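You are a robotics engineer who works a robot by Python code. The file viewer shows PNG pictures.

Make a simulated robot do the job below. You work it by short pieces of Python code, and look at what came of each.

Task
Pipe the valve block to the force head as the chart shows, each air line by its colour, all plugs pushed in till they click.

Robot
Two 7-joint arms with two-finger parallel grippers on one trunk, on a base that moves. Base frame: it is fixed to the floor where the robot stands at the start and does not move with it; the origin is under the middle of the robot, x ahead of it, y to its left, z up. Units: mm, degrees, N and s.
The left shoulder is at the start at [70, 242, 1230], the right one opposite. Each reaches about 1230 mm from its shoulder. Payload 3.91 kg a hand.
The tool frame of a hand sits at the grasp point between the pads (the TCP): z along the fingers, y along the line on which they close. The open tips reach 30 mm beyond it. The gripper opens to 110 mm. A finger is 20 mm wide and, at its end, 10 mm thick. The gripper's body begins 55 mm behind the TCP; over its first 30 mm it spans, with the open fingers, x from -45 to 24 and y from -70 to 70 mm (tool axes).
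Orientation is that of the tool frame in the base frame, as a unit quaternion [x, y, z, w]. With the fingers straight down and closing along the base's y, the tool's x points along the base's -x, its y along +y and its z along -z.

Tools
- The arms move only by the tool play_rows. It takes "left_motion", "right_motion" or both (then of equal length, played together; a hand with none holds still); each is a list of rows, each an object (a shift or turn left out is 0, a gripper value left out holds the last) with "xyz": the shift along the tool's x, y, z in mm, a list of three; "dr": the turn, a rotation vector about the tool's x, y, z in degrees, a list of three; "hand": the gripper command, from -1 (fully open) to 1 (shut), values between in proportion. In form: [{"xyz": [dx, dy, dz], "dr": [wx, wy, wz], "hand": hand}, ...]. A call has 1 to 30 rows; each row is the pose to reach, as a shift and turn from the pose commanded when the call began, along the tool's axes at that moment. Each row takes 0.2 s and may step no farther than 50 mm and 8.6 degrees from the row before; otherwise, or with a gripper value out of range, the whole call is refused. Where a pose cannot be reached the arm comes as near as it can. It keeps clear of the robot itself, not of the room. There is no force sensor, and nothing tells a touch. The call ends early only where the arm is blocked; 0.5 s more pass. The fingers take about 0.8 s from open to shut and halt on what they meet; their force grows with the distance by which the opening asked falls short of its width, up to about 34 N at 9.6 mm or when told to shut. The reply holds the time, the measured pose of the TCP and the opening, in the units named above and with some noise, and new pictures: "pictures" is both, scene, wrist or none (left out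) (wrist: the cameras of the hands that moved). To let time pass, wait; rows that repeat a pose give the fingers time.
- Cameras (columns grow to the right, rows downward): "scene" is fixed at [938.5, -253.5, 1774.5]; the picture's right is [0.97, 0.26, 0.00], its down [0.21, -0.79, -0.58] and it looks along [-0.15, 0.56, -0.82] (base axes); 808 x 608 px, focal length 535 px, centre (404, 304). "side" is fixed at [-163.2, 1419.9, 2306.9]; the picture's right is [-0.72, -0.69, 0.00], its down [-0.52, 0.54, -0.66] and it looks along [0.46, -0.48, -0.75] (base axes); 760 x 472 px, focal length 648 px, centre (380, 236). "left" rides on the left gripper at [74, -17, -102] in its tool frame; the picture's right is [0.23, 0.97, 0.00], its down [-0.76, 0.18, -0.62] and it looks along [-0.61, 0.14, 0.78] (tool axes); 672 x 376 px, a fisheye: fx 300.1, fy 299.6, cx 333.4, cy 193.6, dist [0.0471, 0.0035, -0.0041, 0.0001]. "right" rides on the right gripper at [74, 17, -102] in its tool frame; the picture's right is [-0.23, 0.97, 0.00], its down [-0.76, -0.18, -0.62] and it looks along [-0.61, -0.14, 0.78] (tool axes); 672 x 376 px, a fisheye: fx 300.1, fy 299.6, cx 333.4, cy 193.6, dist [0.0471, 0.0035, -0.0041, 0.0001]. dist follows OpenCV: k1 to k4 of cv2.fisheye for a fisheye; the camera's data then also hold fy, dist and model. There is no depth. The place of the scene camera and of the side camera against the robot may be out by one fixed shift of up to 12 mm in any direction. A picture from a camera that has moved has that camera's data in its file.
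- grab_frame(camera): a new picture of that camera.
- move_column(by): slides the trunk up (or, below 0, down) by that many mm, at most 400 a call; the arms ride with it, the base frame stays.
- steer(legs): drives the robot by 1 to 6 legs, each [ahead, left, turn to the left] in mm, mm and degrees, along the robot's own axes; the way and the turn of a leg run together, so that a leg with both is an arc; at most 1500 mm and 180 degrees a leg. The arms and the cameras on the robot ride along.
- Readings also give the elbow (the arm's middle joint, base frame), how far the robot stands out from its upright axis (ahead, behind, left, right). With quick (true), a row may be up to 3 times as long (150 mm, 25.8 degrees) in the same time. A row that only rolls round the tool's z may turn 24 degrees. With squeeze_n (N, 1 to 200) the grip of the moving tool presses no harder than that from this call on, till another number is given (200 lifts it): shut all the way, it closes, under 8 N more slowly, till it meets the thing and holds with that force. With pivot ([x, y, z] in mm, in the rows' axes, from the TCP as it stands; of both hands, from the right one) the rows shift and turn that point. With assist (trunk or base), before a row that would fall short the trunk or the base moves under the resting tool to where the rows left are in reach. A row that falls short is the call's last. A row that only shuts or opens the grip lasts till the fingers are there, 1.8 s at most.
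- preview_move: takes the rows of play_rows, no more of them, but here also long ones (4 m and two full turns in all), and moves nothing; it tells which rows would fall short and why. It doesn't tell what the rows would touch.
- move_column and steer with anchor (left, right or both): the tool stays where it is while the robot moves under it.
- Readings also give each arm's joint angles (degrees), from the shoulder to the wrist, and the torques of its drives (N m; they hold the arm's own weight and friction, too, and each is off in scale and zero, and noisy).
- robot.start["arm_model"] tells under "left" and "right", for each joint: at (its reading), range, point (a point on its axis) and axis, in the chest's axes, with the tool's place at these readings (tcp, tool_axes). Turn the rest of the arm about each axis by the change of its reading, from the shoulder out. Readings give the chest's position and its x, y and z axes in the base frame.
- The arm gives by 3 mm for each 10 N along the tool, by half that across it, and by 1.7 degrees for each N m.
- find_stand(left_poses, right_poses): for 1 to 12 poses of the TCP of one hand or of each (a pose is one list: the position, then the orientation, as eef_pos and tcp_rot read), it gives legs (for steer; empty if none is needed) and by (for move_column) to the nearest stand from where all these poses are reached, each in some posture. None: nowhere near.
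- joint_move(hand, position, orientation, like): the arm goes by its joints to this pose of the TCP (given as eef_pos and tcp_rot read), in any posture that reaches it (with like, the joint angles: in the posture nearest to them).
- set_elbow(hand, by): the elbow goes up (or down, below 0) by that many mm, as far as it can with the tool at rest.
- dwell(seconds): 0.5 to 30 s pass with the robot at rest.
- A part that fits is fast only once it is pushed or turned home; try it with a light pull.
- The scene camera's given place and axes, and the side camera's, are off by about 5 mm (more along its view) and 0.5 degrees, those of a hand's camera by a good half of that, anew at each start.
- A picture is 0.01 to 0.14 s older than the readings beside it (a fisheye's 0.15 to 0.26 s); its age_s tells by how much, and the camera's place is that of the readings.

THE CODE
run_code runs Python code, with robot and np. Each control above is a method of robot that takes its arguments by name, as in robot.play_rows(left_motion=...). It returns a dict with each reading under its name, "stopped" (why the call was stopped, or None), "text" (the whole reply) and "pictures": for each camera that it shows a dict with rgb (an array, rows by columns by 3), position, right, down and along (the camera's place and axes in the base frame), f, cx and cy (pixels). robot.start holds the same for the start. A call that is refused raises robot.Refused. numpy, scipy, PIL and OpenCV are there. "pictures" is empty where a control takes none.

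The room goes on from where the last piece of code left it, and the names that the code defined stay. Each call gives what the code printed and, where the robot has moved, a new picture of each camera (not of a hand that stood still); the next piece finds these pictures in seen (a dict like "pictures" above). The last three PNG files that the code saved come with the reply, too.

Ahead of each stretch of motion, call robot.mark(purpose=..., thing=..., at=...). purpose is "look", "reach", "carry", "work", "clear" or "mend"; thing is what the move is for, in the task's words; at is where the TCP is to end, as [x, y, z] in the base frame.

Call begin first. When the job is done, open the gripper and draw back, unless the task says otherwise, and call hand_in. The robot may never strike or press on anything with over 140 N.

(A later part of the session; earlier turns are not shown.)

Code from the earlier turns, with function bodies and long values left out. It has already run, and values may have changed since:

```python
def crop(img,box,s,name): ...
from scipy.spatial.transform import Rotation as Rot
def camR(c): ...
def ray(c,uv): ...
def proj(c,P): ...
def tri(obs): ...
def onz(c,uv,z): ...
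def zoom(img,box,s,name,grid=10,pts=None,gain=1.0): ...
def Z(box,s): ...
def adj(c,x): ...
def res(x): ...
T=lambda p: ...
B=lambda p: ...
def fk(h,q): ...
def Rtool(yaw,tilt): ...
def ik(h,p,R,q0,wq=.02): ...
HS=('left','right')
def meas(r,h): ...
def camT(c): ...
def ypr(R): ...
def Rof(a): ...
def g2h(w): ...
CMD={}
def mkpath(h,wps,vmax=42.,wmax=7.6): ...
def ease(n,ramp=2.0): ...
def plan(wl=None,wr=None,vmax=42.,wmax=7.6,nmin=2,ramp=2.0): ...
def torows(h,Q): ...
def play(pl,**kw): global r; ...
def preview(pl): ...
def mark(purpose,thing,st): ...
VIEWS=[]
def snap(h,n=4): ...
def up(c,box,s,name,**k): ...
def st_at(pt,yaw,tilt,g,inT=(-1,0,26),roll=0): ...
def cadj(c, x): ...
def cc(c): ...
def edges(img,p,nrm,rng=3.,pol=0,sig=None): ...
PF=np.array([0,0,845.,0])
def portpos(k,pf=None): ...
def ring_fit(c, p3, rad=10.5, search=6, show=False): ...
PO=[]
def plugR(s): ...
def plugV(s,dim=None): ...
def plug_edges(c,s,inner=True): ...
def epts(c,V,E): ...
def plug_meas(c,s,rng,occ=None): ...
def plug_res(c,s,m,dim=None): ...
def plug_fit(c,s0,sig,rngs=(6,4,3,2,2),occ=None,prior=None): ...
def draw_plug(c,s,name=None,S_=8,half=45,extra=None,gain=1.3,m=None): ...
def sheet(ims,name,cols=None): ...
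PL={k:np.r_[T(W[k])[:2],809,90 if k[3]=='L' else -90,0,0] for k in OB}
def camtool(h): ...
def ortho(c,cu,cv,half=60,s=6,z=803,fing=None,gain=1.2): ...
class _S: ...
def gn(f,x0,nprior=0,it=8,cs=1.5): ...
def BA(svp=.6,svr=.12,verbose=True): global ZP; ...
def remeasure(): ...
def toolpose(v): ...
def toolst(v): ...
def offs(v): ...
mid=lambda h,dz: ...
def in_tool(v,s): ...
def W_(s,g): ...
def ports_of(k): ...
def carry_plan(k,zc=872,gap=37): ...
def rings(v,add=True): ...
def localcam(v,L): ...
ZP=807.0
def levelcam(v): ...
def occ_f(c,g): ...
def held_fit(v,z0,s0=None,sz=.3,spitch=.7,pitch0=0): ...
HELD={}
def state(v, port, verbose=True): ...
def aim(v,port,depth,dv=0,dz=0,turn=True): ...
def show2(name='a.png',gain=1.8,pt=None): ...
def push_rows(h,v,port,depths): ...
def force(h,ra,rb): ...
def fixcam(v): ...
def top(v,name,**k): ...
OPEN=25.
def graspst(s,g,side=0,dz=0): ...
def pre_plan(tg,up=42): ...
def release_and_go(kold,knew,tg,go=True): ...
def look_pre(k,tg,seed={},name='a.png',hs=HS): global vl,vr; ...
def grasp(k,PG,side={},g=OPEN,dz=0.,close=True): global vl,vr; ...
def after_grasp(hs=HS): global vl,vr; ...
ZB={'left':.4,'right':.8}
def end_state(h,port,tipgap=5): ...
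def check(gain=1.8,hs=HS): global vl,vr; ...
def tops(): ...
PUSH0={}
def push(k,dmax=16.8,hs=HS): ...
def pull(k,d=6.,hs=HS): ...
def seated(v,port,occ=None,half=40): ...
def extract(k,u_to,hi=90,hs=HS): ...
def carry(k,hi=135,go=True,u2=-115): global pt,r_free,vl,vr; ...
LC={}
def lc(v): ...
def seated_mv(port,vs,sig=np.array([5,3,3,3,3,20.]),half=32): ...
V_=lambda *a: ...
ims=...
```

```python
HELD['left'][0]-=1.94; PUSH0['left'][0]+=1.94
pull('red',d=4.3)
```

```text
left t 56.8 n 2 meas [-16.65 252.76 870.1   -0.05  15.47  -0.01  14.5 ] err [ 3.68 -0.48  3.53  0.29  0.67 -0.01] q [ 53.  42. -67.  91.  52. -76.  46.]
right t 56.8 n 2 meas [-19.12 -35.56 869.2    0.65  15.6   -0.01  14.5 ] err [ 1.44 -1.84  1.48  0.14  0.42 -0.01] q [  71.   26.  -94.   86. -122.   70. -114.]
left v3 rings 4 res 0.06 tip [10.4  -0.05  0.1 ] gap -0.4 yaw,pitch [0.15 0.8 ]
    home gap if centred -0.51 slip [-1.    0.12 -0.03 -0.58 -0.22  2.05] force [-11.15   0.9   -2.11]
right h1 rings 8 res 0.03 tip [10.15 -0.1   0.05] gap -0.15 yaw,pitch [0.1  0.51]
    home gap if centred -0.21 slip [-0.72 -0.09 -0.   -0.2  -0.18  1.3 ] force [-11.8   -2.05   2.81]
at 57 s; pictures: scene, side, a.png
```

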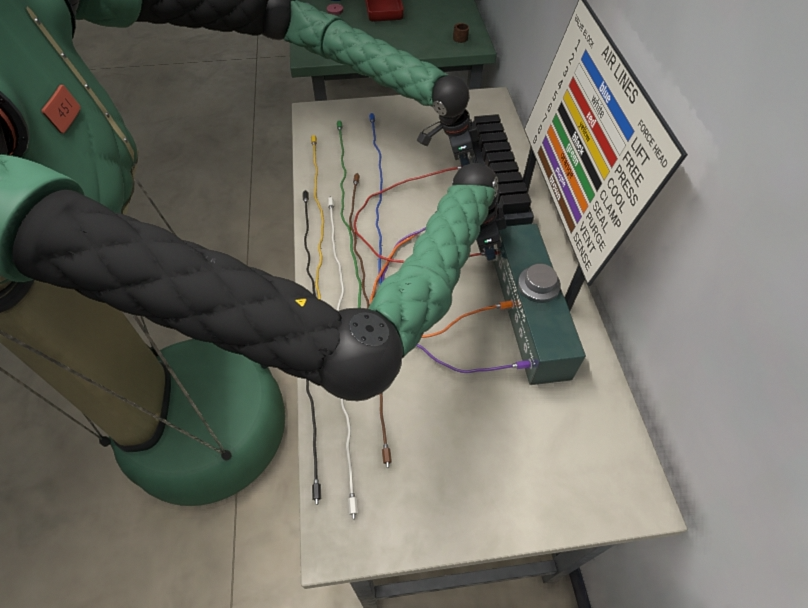

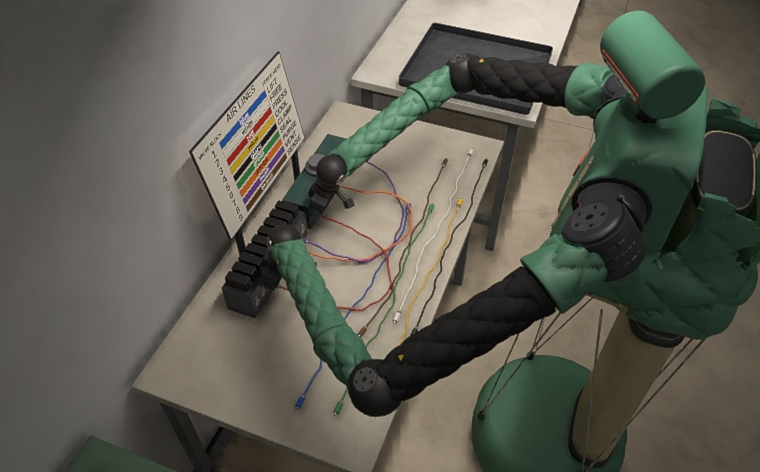

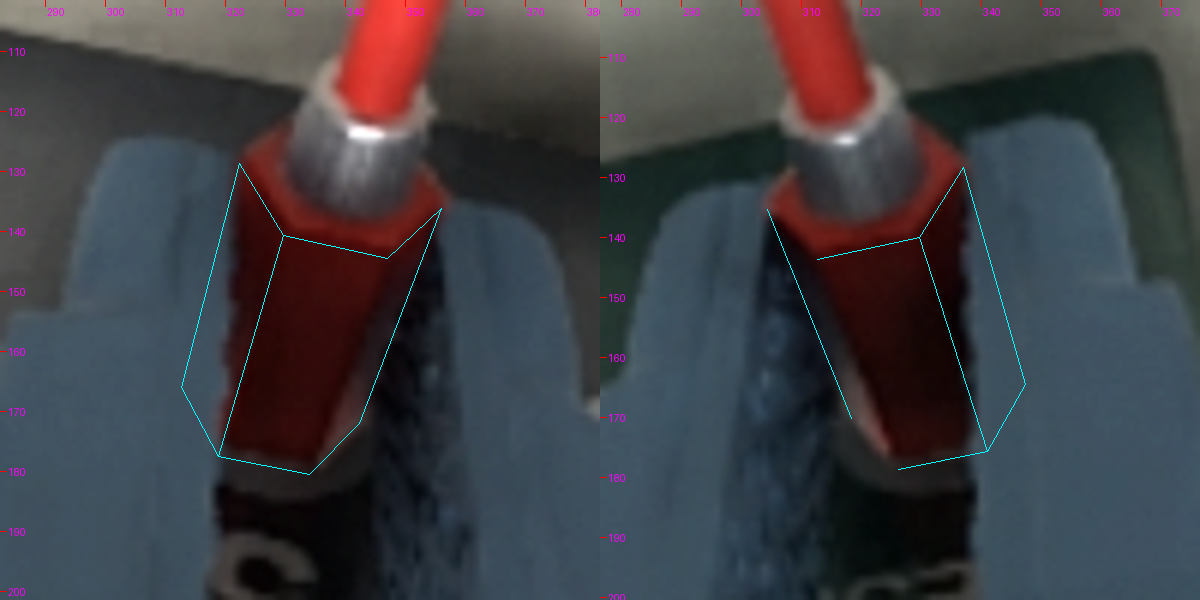

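```python
c42=cc(VIEWS[42]);c46=cc(VIEWS[46])
vs=snap('scene',8);vd=snap('side',8)
sheet([ortho(c46,-250,-230,half=60,z=807),ortho(fixcam(vd),-250,-230,half=60,z=807),ortho(c46,-250,-230,half=60,z=828),ortho(fixcam(vd),-250,-230,half=60,z=828)],'a.png',2)
s,m,e=plug_fit(c46,np.r_[onz(c46,(334,30),ZP),-80,0,0],np.array([8,8,.05,8,.1,.1]),rngs=(6,4,3,2));print(s,e);draw_plug(c46,s,'b.png',half=55,m=m)
```

```text
[-247.77 -212.54  807.    -85.31   -0.      0.01] 0.6333439362088689
at 57 s; pictures: a.png, b.png
```

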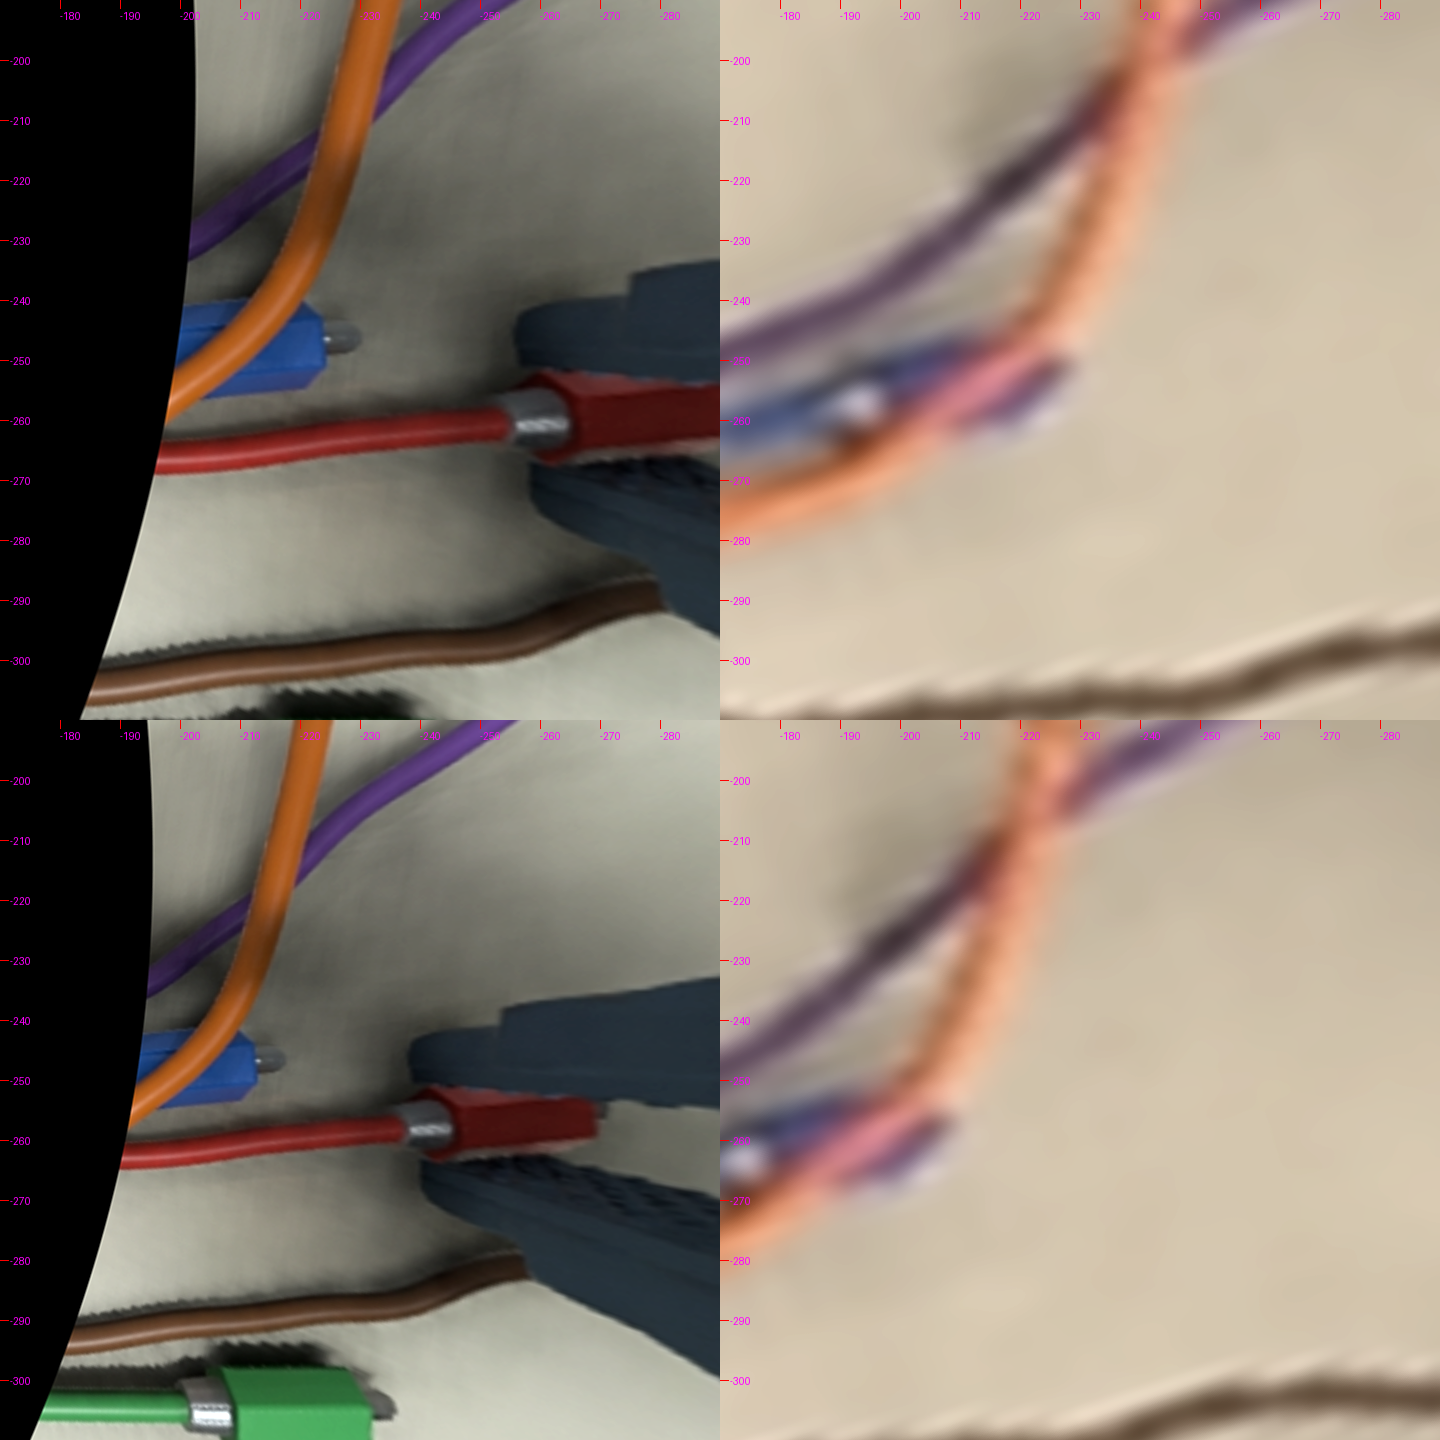

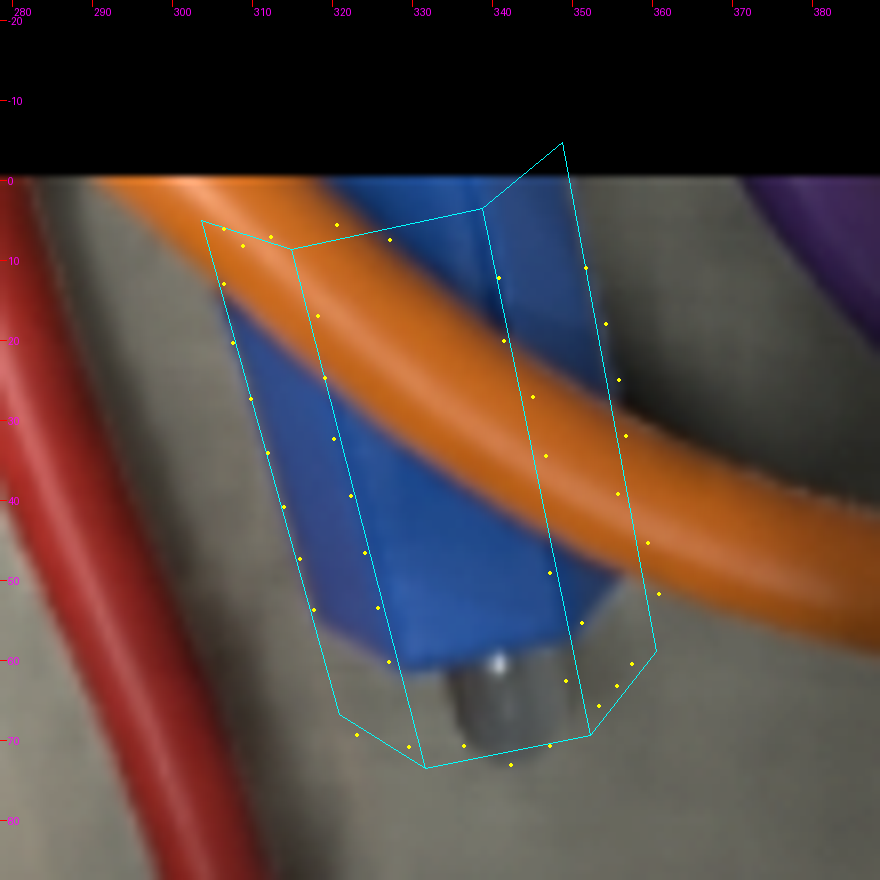

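```python
sb_=np.array([-248,-208,ZP,-85,0,0.])
tg={'left':np.r_[PL['bluL'][:2]+[0,-1],ZP,89,0,0],'right':sb_+np.r_[36*plugR(sb_)[:,0],0,0,0]}
if release_and_go('red','blu',tg):
    PG=look_pre('blu',{'left':tg['left'],'right':sb_}); tops()
```

```text
every row is in reach
left t 57.8 n 1 meas [-21.15 251.8  867.5   -0.41  14.86  -0.08  24.6 ] err [-0.83 -1.44  0.93 -0.06  0.06 -0.08] q [ 53.  42. -67.  90.  52. -76.  45.]
right t 57.8 n 1 meas [-22.46 -35.26 869.6    0.61  14.91   0.13  24.3 ] err [-1.9  -1.54  1.88  0.09 -0.27  0.13] q [  71.   26.  -94.   86. -121.   70. -114.]
left t 61.3 n 15 meas [-226.17  526.14  875.2    89.14   14.79   -0.08   24.6 ] err [-1.22 -0.01  3.89  0.14 -0.21 -0.08] q [ 35.  67. -54. 106.  54. -88. 125.]
right t 61.3 n 15 meas [-244.28 -234.89  875.6   -85.08   14.76   -0.16   24.3 ] err [-1.59 -2.72  2.29 -0.08 -0.24 -0.16] q [  60.   48.  -86.  114. -124.   94.  -27.]
left plug [-225.08  535.24  807.     89.37   -0.01   -0.01] score 28.8 0.22 offs [-0.91 -0.56  2.16  0.13 -0.2  -0.11] [-1.22 -0.01  3.89  0.14 -0.21 -0.08]
right plug [-249.01 -205.92  807.    -79.66   -0.01    0.  ] score 22.9 0.21 offs [-1.44 -2.01  2.7  -0.2  -0.09 -0.04] [-1.59 -2.72  2.29 -0.08 -0.24 -0.16]
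at 61 s; pictures: scene, right, left, side, a.png, b.png
```

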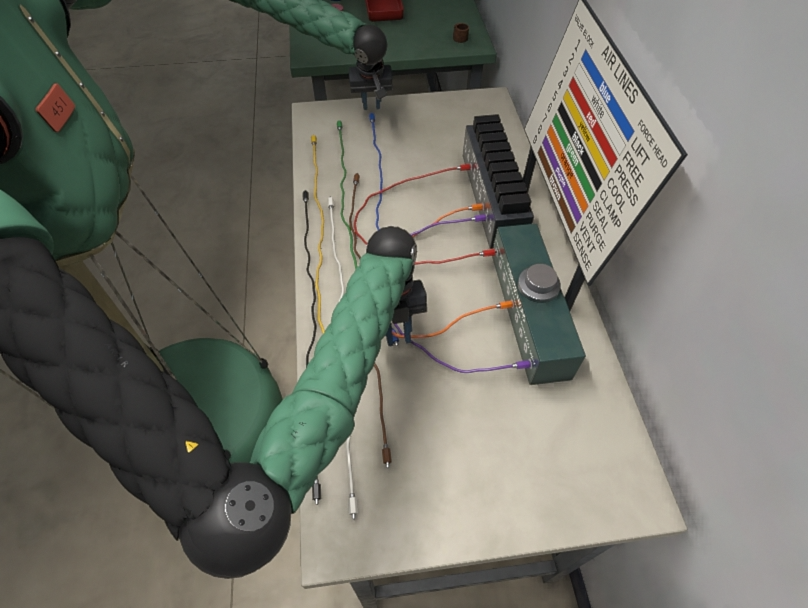

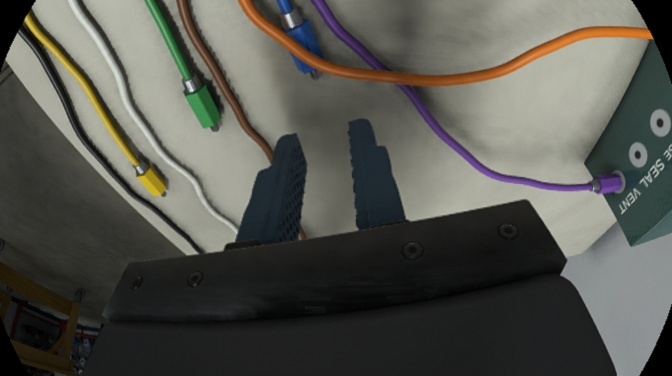

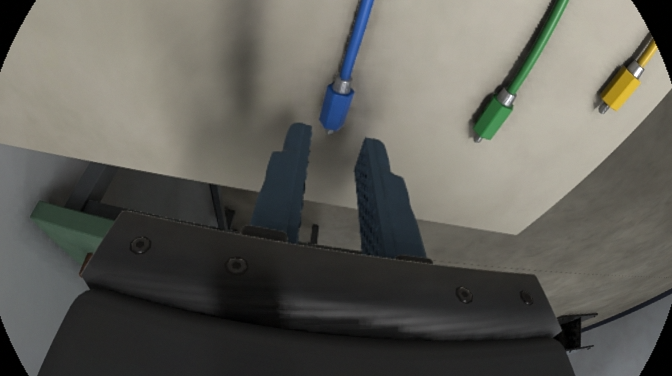

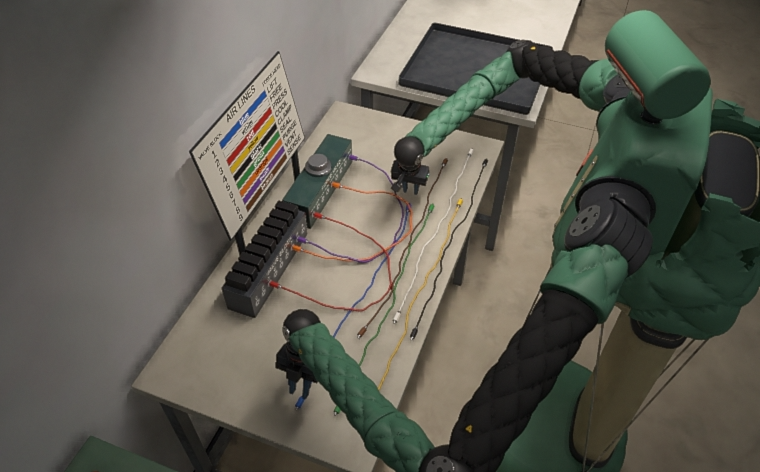

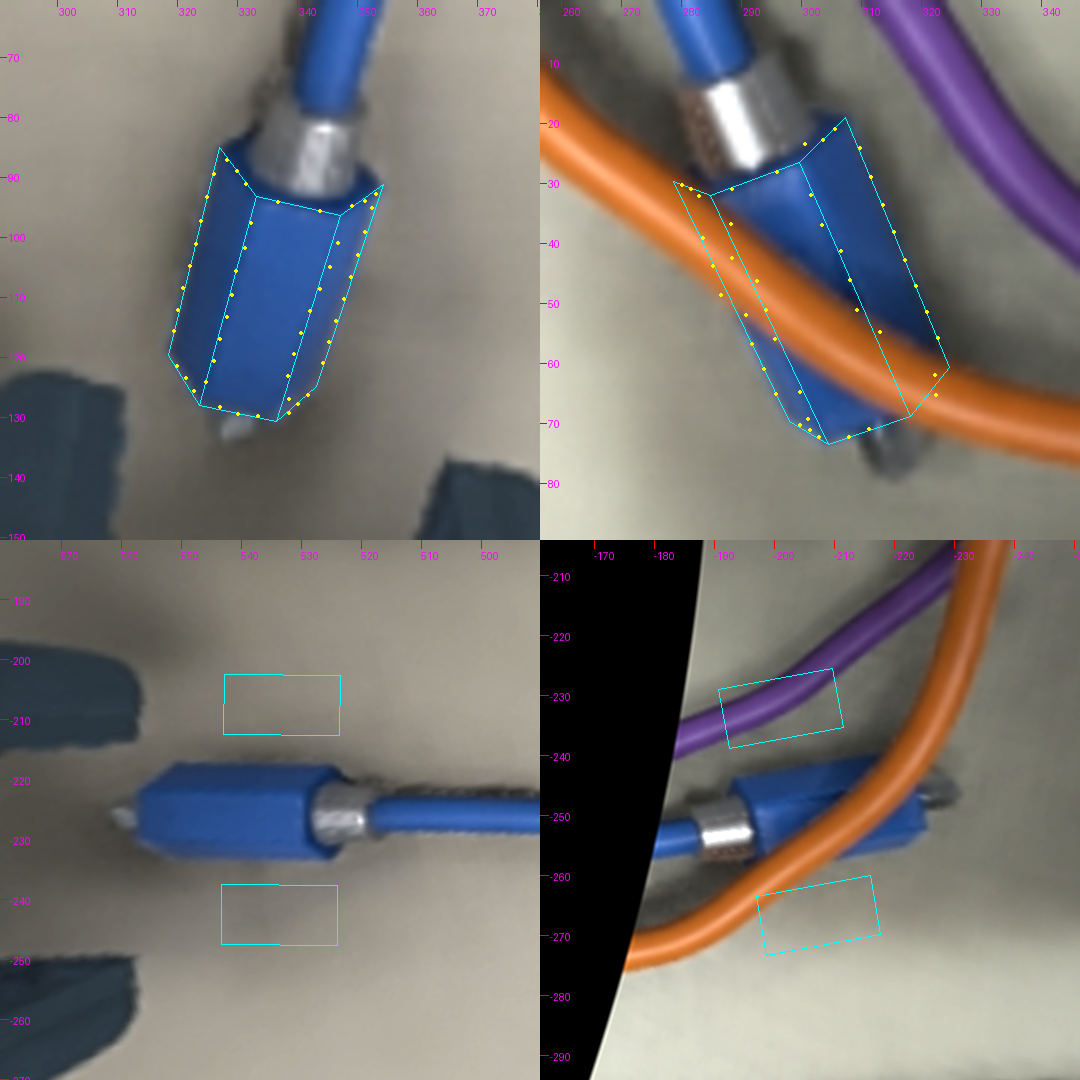

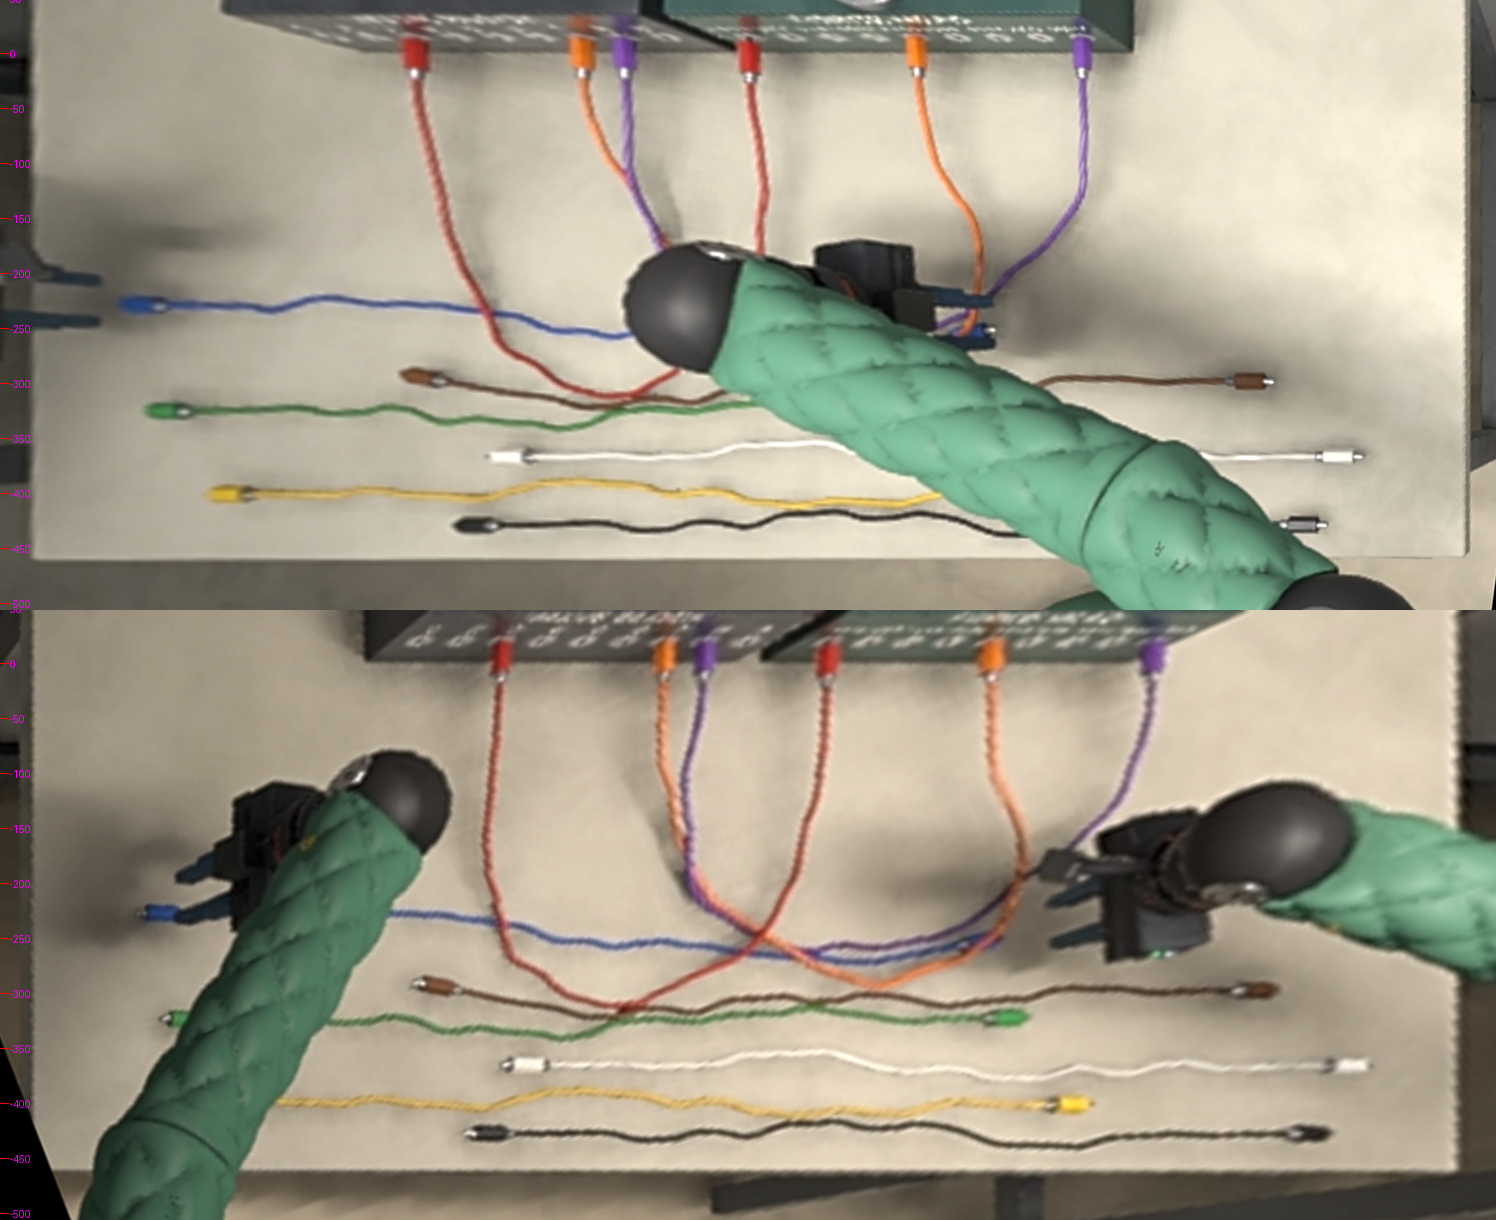

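```python
G={}
for h,(s,v) in PG.items():
    o1,o2=offs(v); o=o1.copy(); o[2:]=(o1[2:]+o2[2:])/2
    G[h]=graspst(s,OPEN,side=-1.2 if h=='right' else 0,dz=1.0 if h=='right' else .5); G[h][:6]-=o
ax=np.r_[plugR(PG['right'][0])[:,0],0,0,0,0]; upv=np.array([0,0,1,0,0,0,0.])
pl=plan([G['left']+16*upv,G['left']],[G['right']+36*ax+10*upv,G['right']+27*ax,G['right']],vmax=11)
mark('reach','blue air line',G['right']); play(pl)
vl=snap('left');vr=snap('right');ims=[]
for h,v in zip(HS,(vl,vr)):
    zt=(toolst(v)[2]+v['meas'][0][2])/2
    s,m,e,c=held_fit(v,ZP-zt+ZB[h]);print(h,zt,s,e);ims.append(draw_plug(c,s,m=m,half=60,S_=6,gain=1.5))
sheet(ims,'a.png')
```

```text
left t 63.4 n 9 meas [-226.02  526.51  832.8    89.06   15.3    -0.01   24.6 ] err [-1.75  0.24  3.21 -0.17  0.1  -0.1 ] q [ 34.  66. -57. 103.  52. -85. 126.]
right t 63.4 n 9 meas [-254.42 -195.99  831.7   -79.79   15.11    0.15   24.3 ] err [-3.96 -1.24  1.08 -0.27 -0.06  0.05] q [  58.   44.  -89.  113. -128.   92.  -29.]
left 831.6753310964724 [  9.16  -0.61 -24.22  -0.28   0.3    2.71] 0.34288877377677174
right 831.7236906503255 [  9.39  -0.41 -23.96   2.26  -0.18  13.  ] 0.25007222000752843
at 63 s; pictures: scene, right, left, side, a.png
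```

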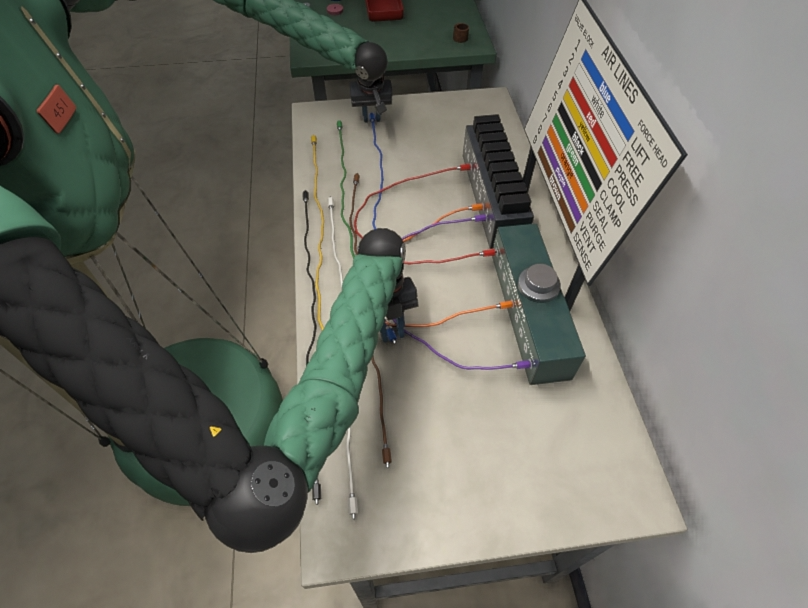

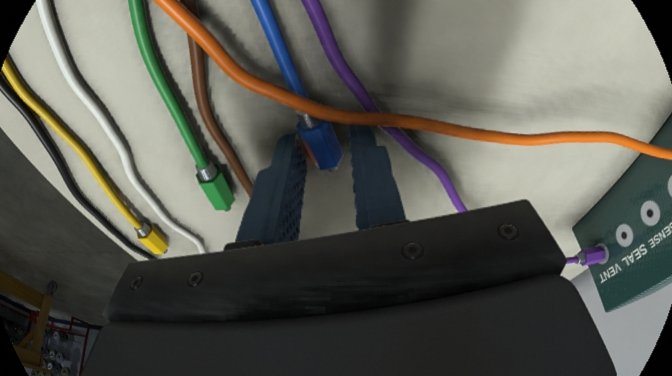

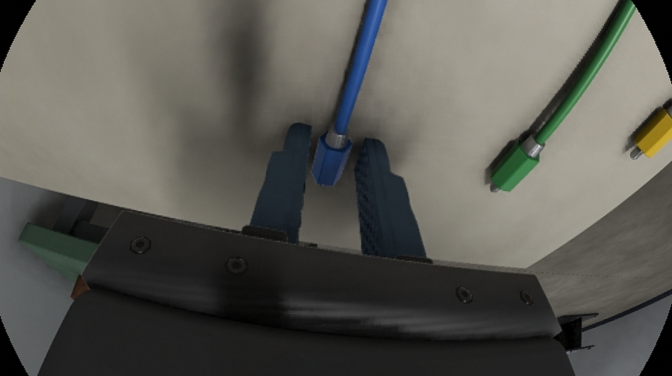

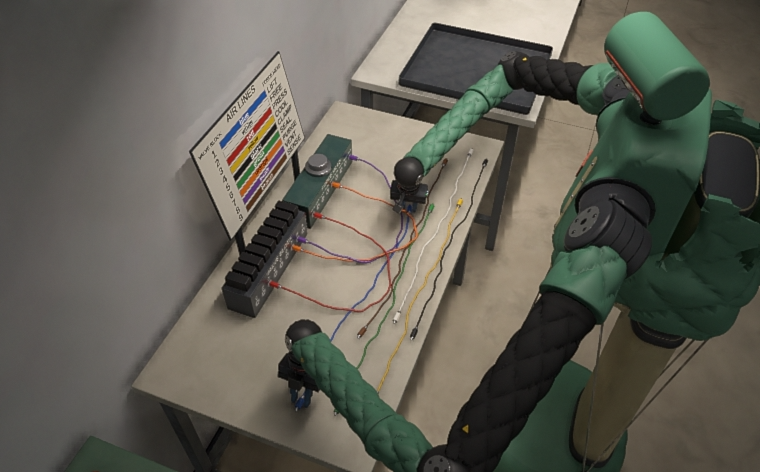

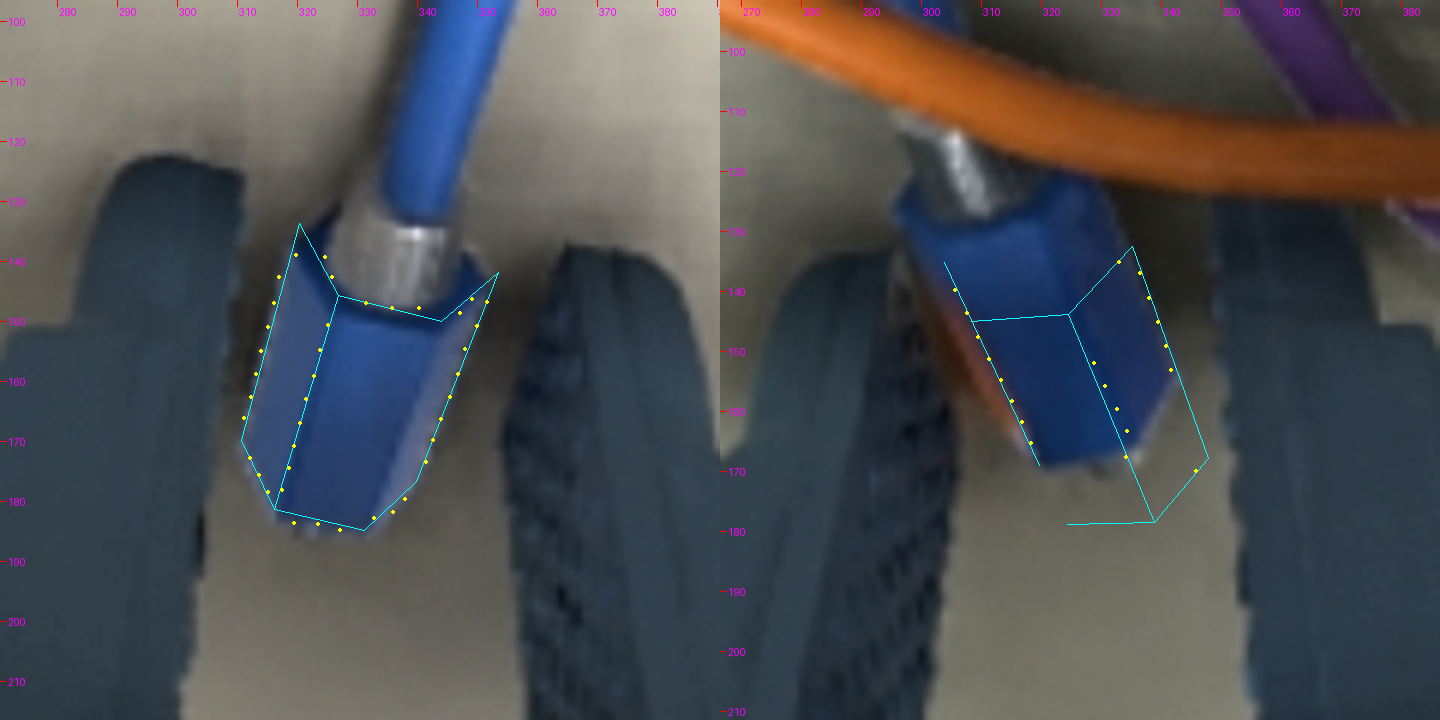

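```python
c=levelcam(vr);best=None
for x in(-1,1,3):
    s,m,e=plug_fit(c,np.array([x,-2.5,-24,4,0,0.]),np.array([5,4,.1,6,.3,3]),rngs=(4,3,2,1.5));sc=np.sum(m[3]*np.exp(-(plug_res(c,s,m)/m[3]/.5)**2));print(s,e,sc)
    if best is None or sc>best[0]: best=(sc,s,m)
sR=best[1];draw_plug(c,sR,'a.png',m=best[2],gain=1.5)
```

```text
[  0.41  -1.76 -23.99   1.82   0.05  -2.06] 0.19629346364817635 17.38927773268483
[  0.42  -1.76 -23.99   1.86   0.05  -2.11] 0.1968672821846599 17.773626042830806
[  0.43  -1.76 -23.99   1.83   0.05  -2.06] 0.20168973453469574 17.531344943275837
at 63 s; pictures: a.png
```

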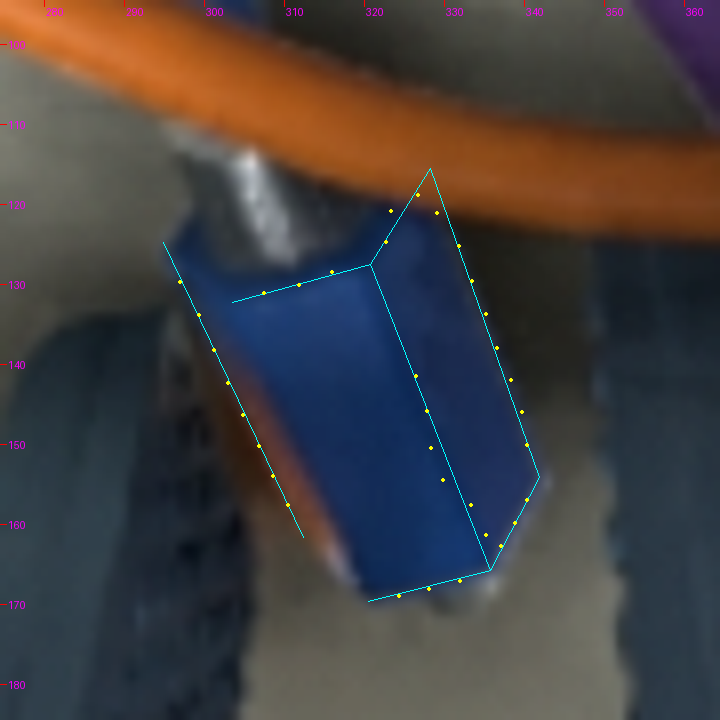

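```python
Ry=Rot.from_euler('z',CMD['right'][3],degrees=True).as_matrix()
d=np.r_[Ry@[-10.8,-2.0,0],1.5,0,0,0]; a=CMD['left'].copy(); b=CMD['right']+d
mark('reach','blue air line',b)
play({'left':np.array([a,a,a,W_(a,0)]),'right':np.array([CMD['right']+d/2,b,b,W_(b,0)])}); after_grasp()
```

```text
left t 64.8 n 4 meas [-225.8   526.53  832.9    89.31   15.24    0.06   14.3 ] err [-1.53  0.26  3.31  0.08  0.04 -0.04] q [ 34.  65. -56. 103.  52. -85. 126.]
right t 64.8 n 4 meas [-257.86 -186.24  831.8   -78.23   15.32    0.05   14.6 ] err [-3.48 -1.75  1.18 -0.21  0.15 -0.05] q [  58.   44.  -89.  113. -128.   93.  -30.]
left tcp z 832.77 held [ 10.63   0.27 -25.36  -0.3   -0.23  -3.07] 0.22 18
right tcp z 831.77 held [  8.97   0.05 -23.98  -0.01  -0.33   0.73] 0.13 14
at 65 s; pictures: scene, right, left, side, a.png
```

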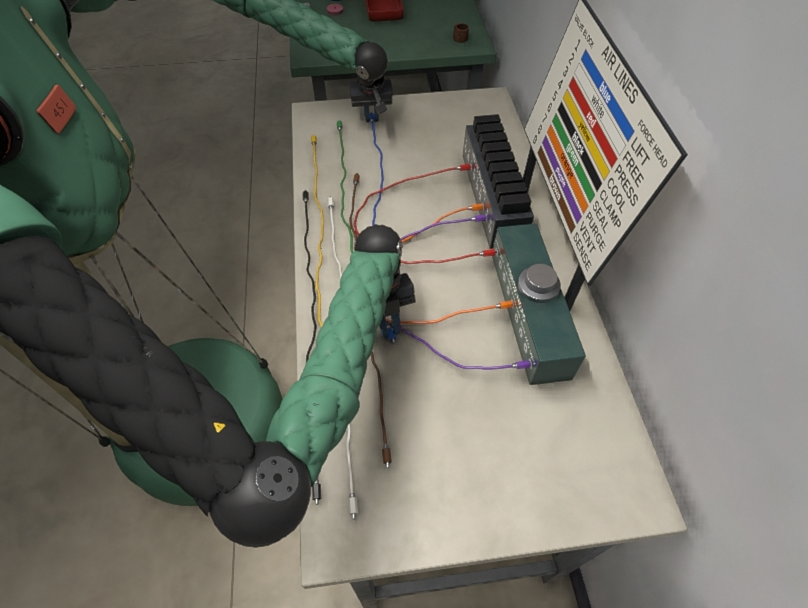

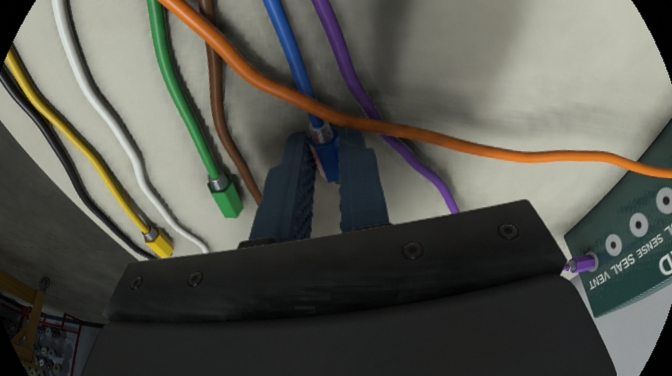

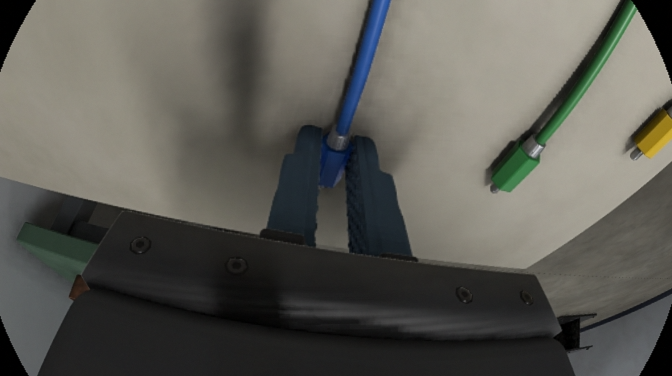

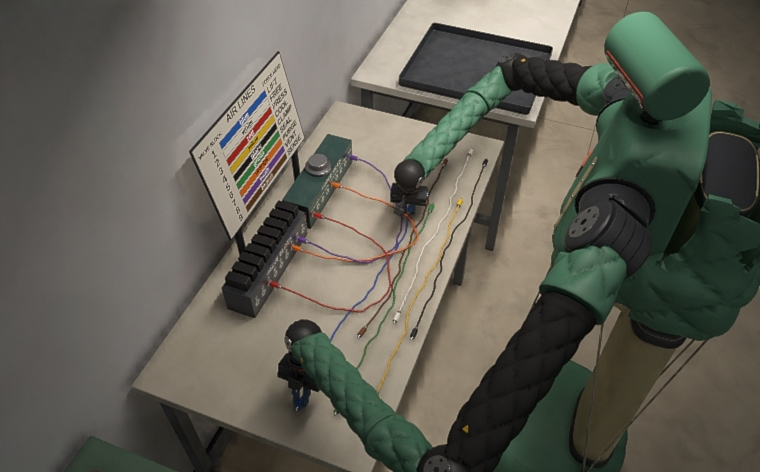

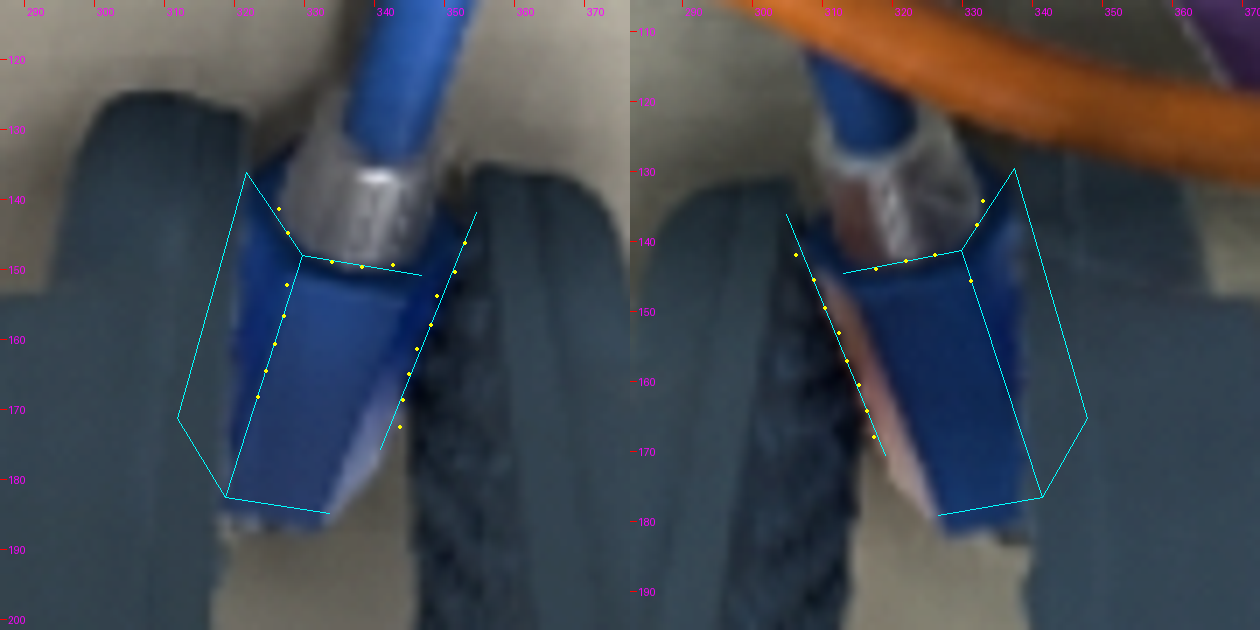

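```python
HELD['left'][:]=[12.3,0.05,-25.2,0,-.1,0]; HELD['right'][:]=[10.6,0.05,-24.0,0,-.25,0]
sheet([draw_plug(levelcam(v),HELD[v['hand']],gain=1.6,S_=7) for v in(vl,vr)],'c.png')
def run2(w,purpose,thing,**k):
    pl=plan(w.get('left'),w.get('right'),**k)
    x=robot.preview_move(**{h+'_motion':torows(h,Q) for h,Q in pl.items()}); print(x['text'])
    if 'every row is in reach' not in x['text']: return False
    mark(purpose,thing,w[list(w)[-1]][-1]); play(pl); return True
a=CMD['left'].copy();b=CMD['right'].copy()
w={'left':[a+[-16,-14,28,0,0,0,0],np.r_[-315,a[1]-28,a[2]+65,89,a[4:]],np.r_[-360,a[1]-36,a[2]+100,88,a[4:]]],
   'right':[b+[-8,-20,28,-3,0,0,0],np.r_[-322,b[1]-34,b[2]+65,-86,b[4:]],np.r_[-360,b[1]-42,b[2]+100,-88,b[4:]]]}
run2(w,'carry','blue air line, out from under the plugged lines',vmax=28)
zoom(snap('side')['rgb'],(290,150,480,400),5,'a.png',gain=1.3);zoom(snap('scene')['rgb'],(290,100,520,400),4,'b.png')
```

```text
every row is in reach
left t 67.1 n 9 meas [-359.94  487.4   932.     88.18   15.26    0.37   14.3 ] err [ 0.06 -2.88  2.41  0.18  0.06  0.27] q [ 29.  79. -53. 126.  57. -88. 136.]
right t 67.1 n 9 meas [-364.63 -227.46  932.5   -88.3    15.24    0.15   14.6 ] err [-4.63 -0.97  1.88 -0.3   0.07  0.06] q [  58.   53.  -85.  131. -122.  102.  -14.]
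at 67 s; pictures: scene, right, left, side, c.png, a.png, b.png
```

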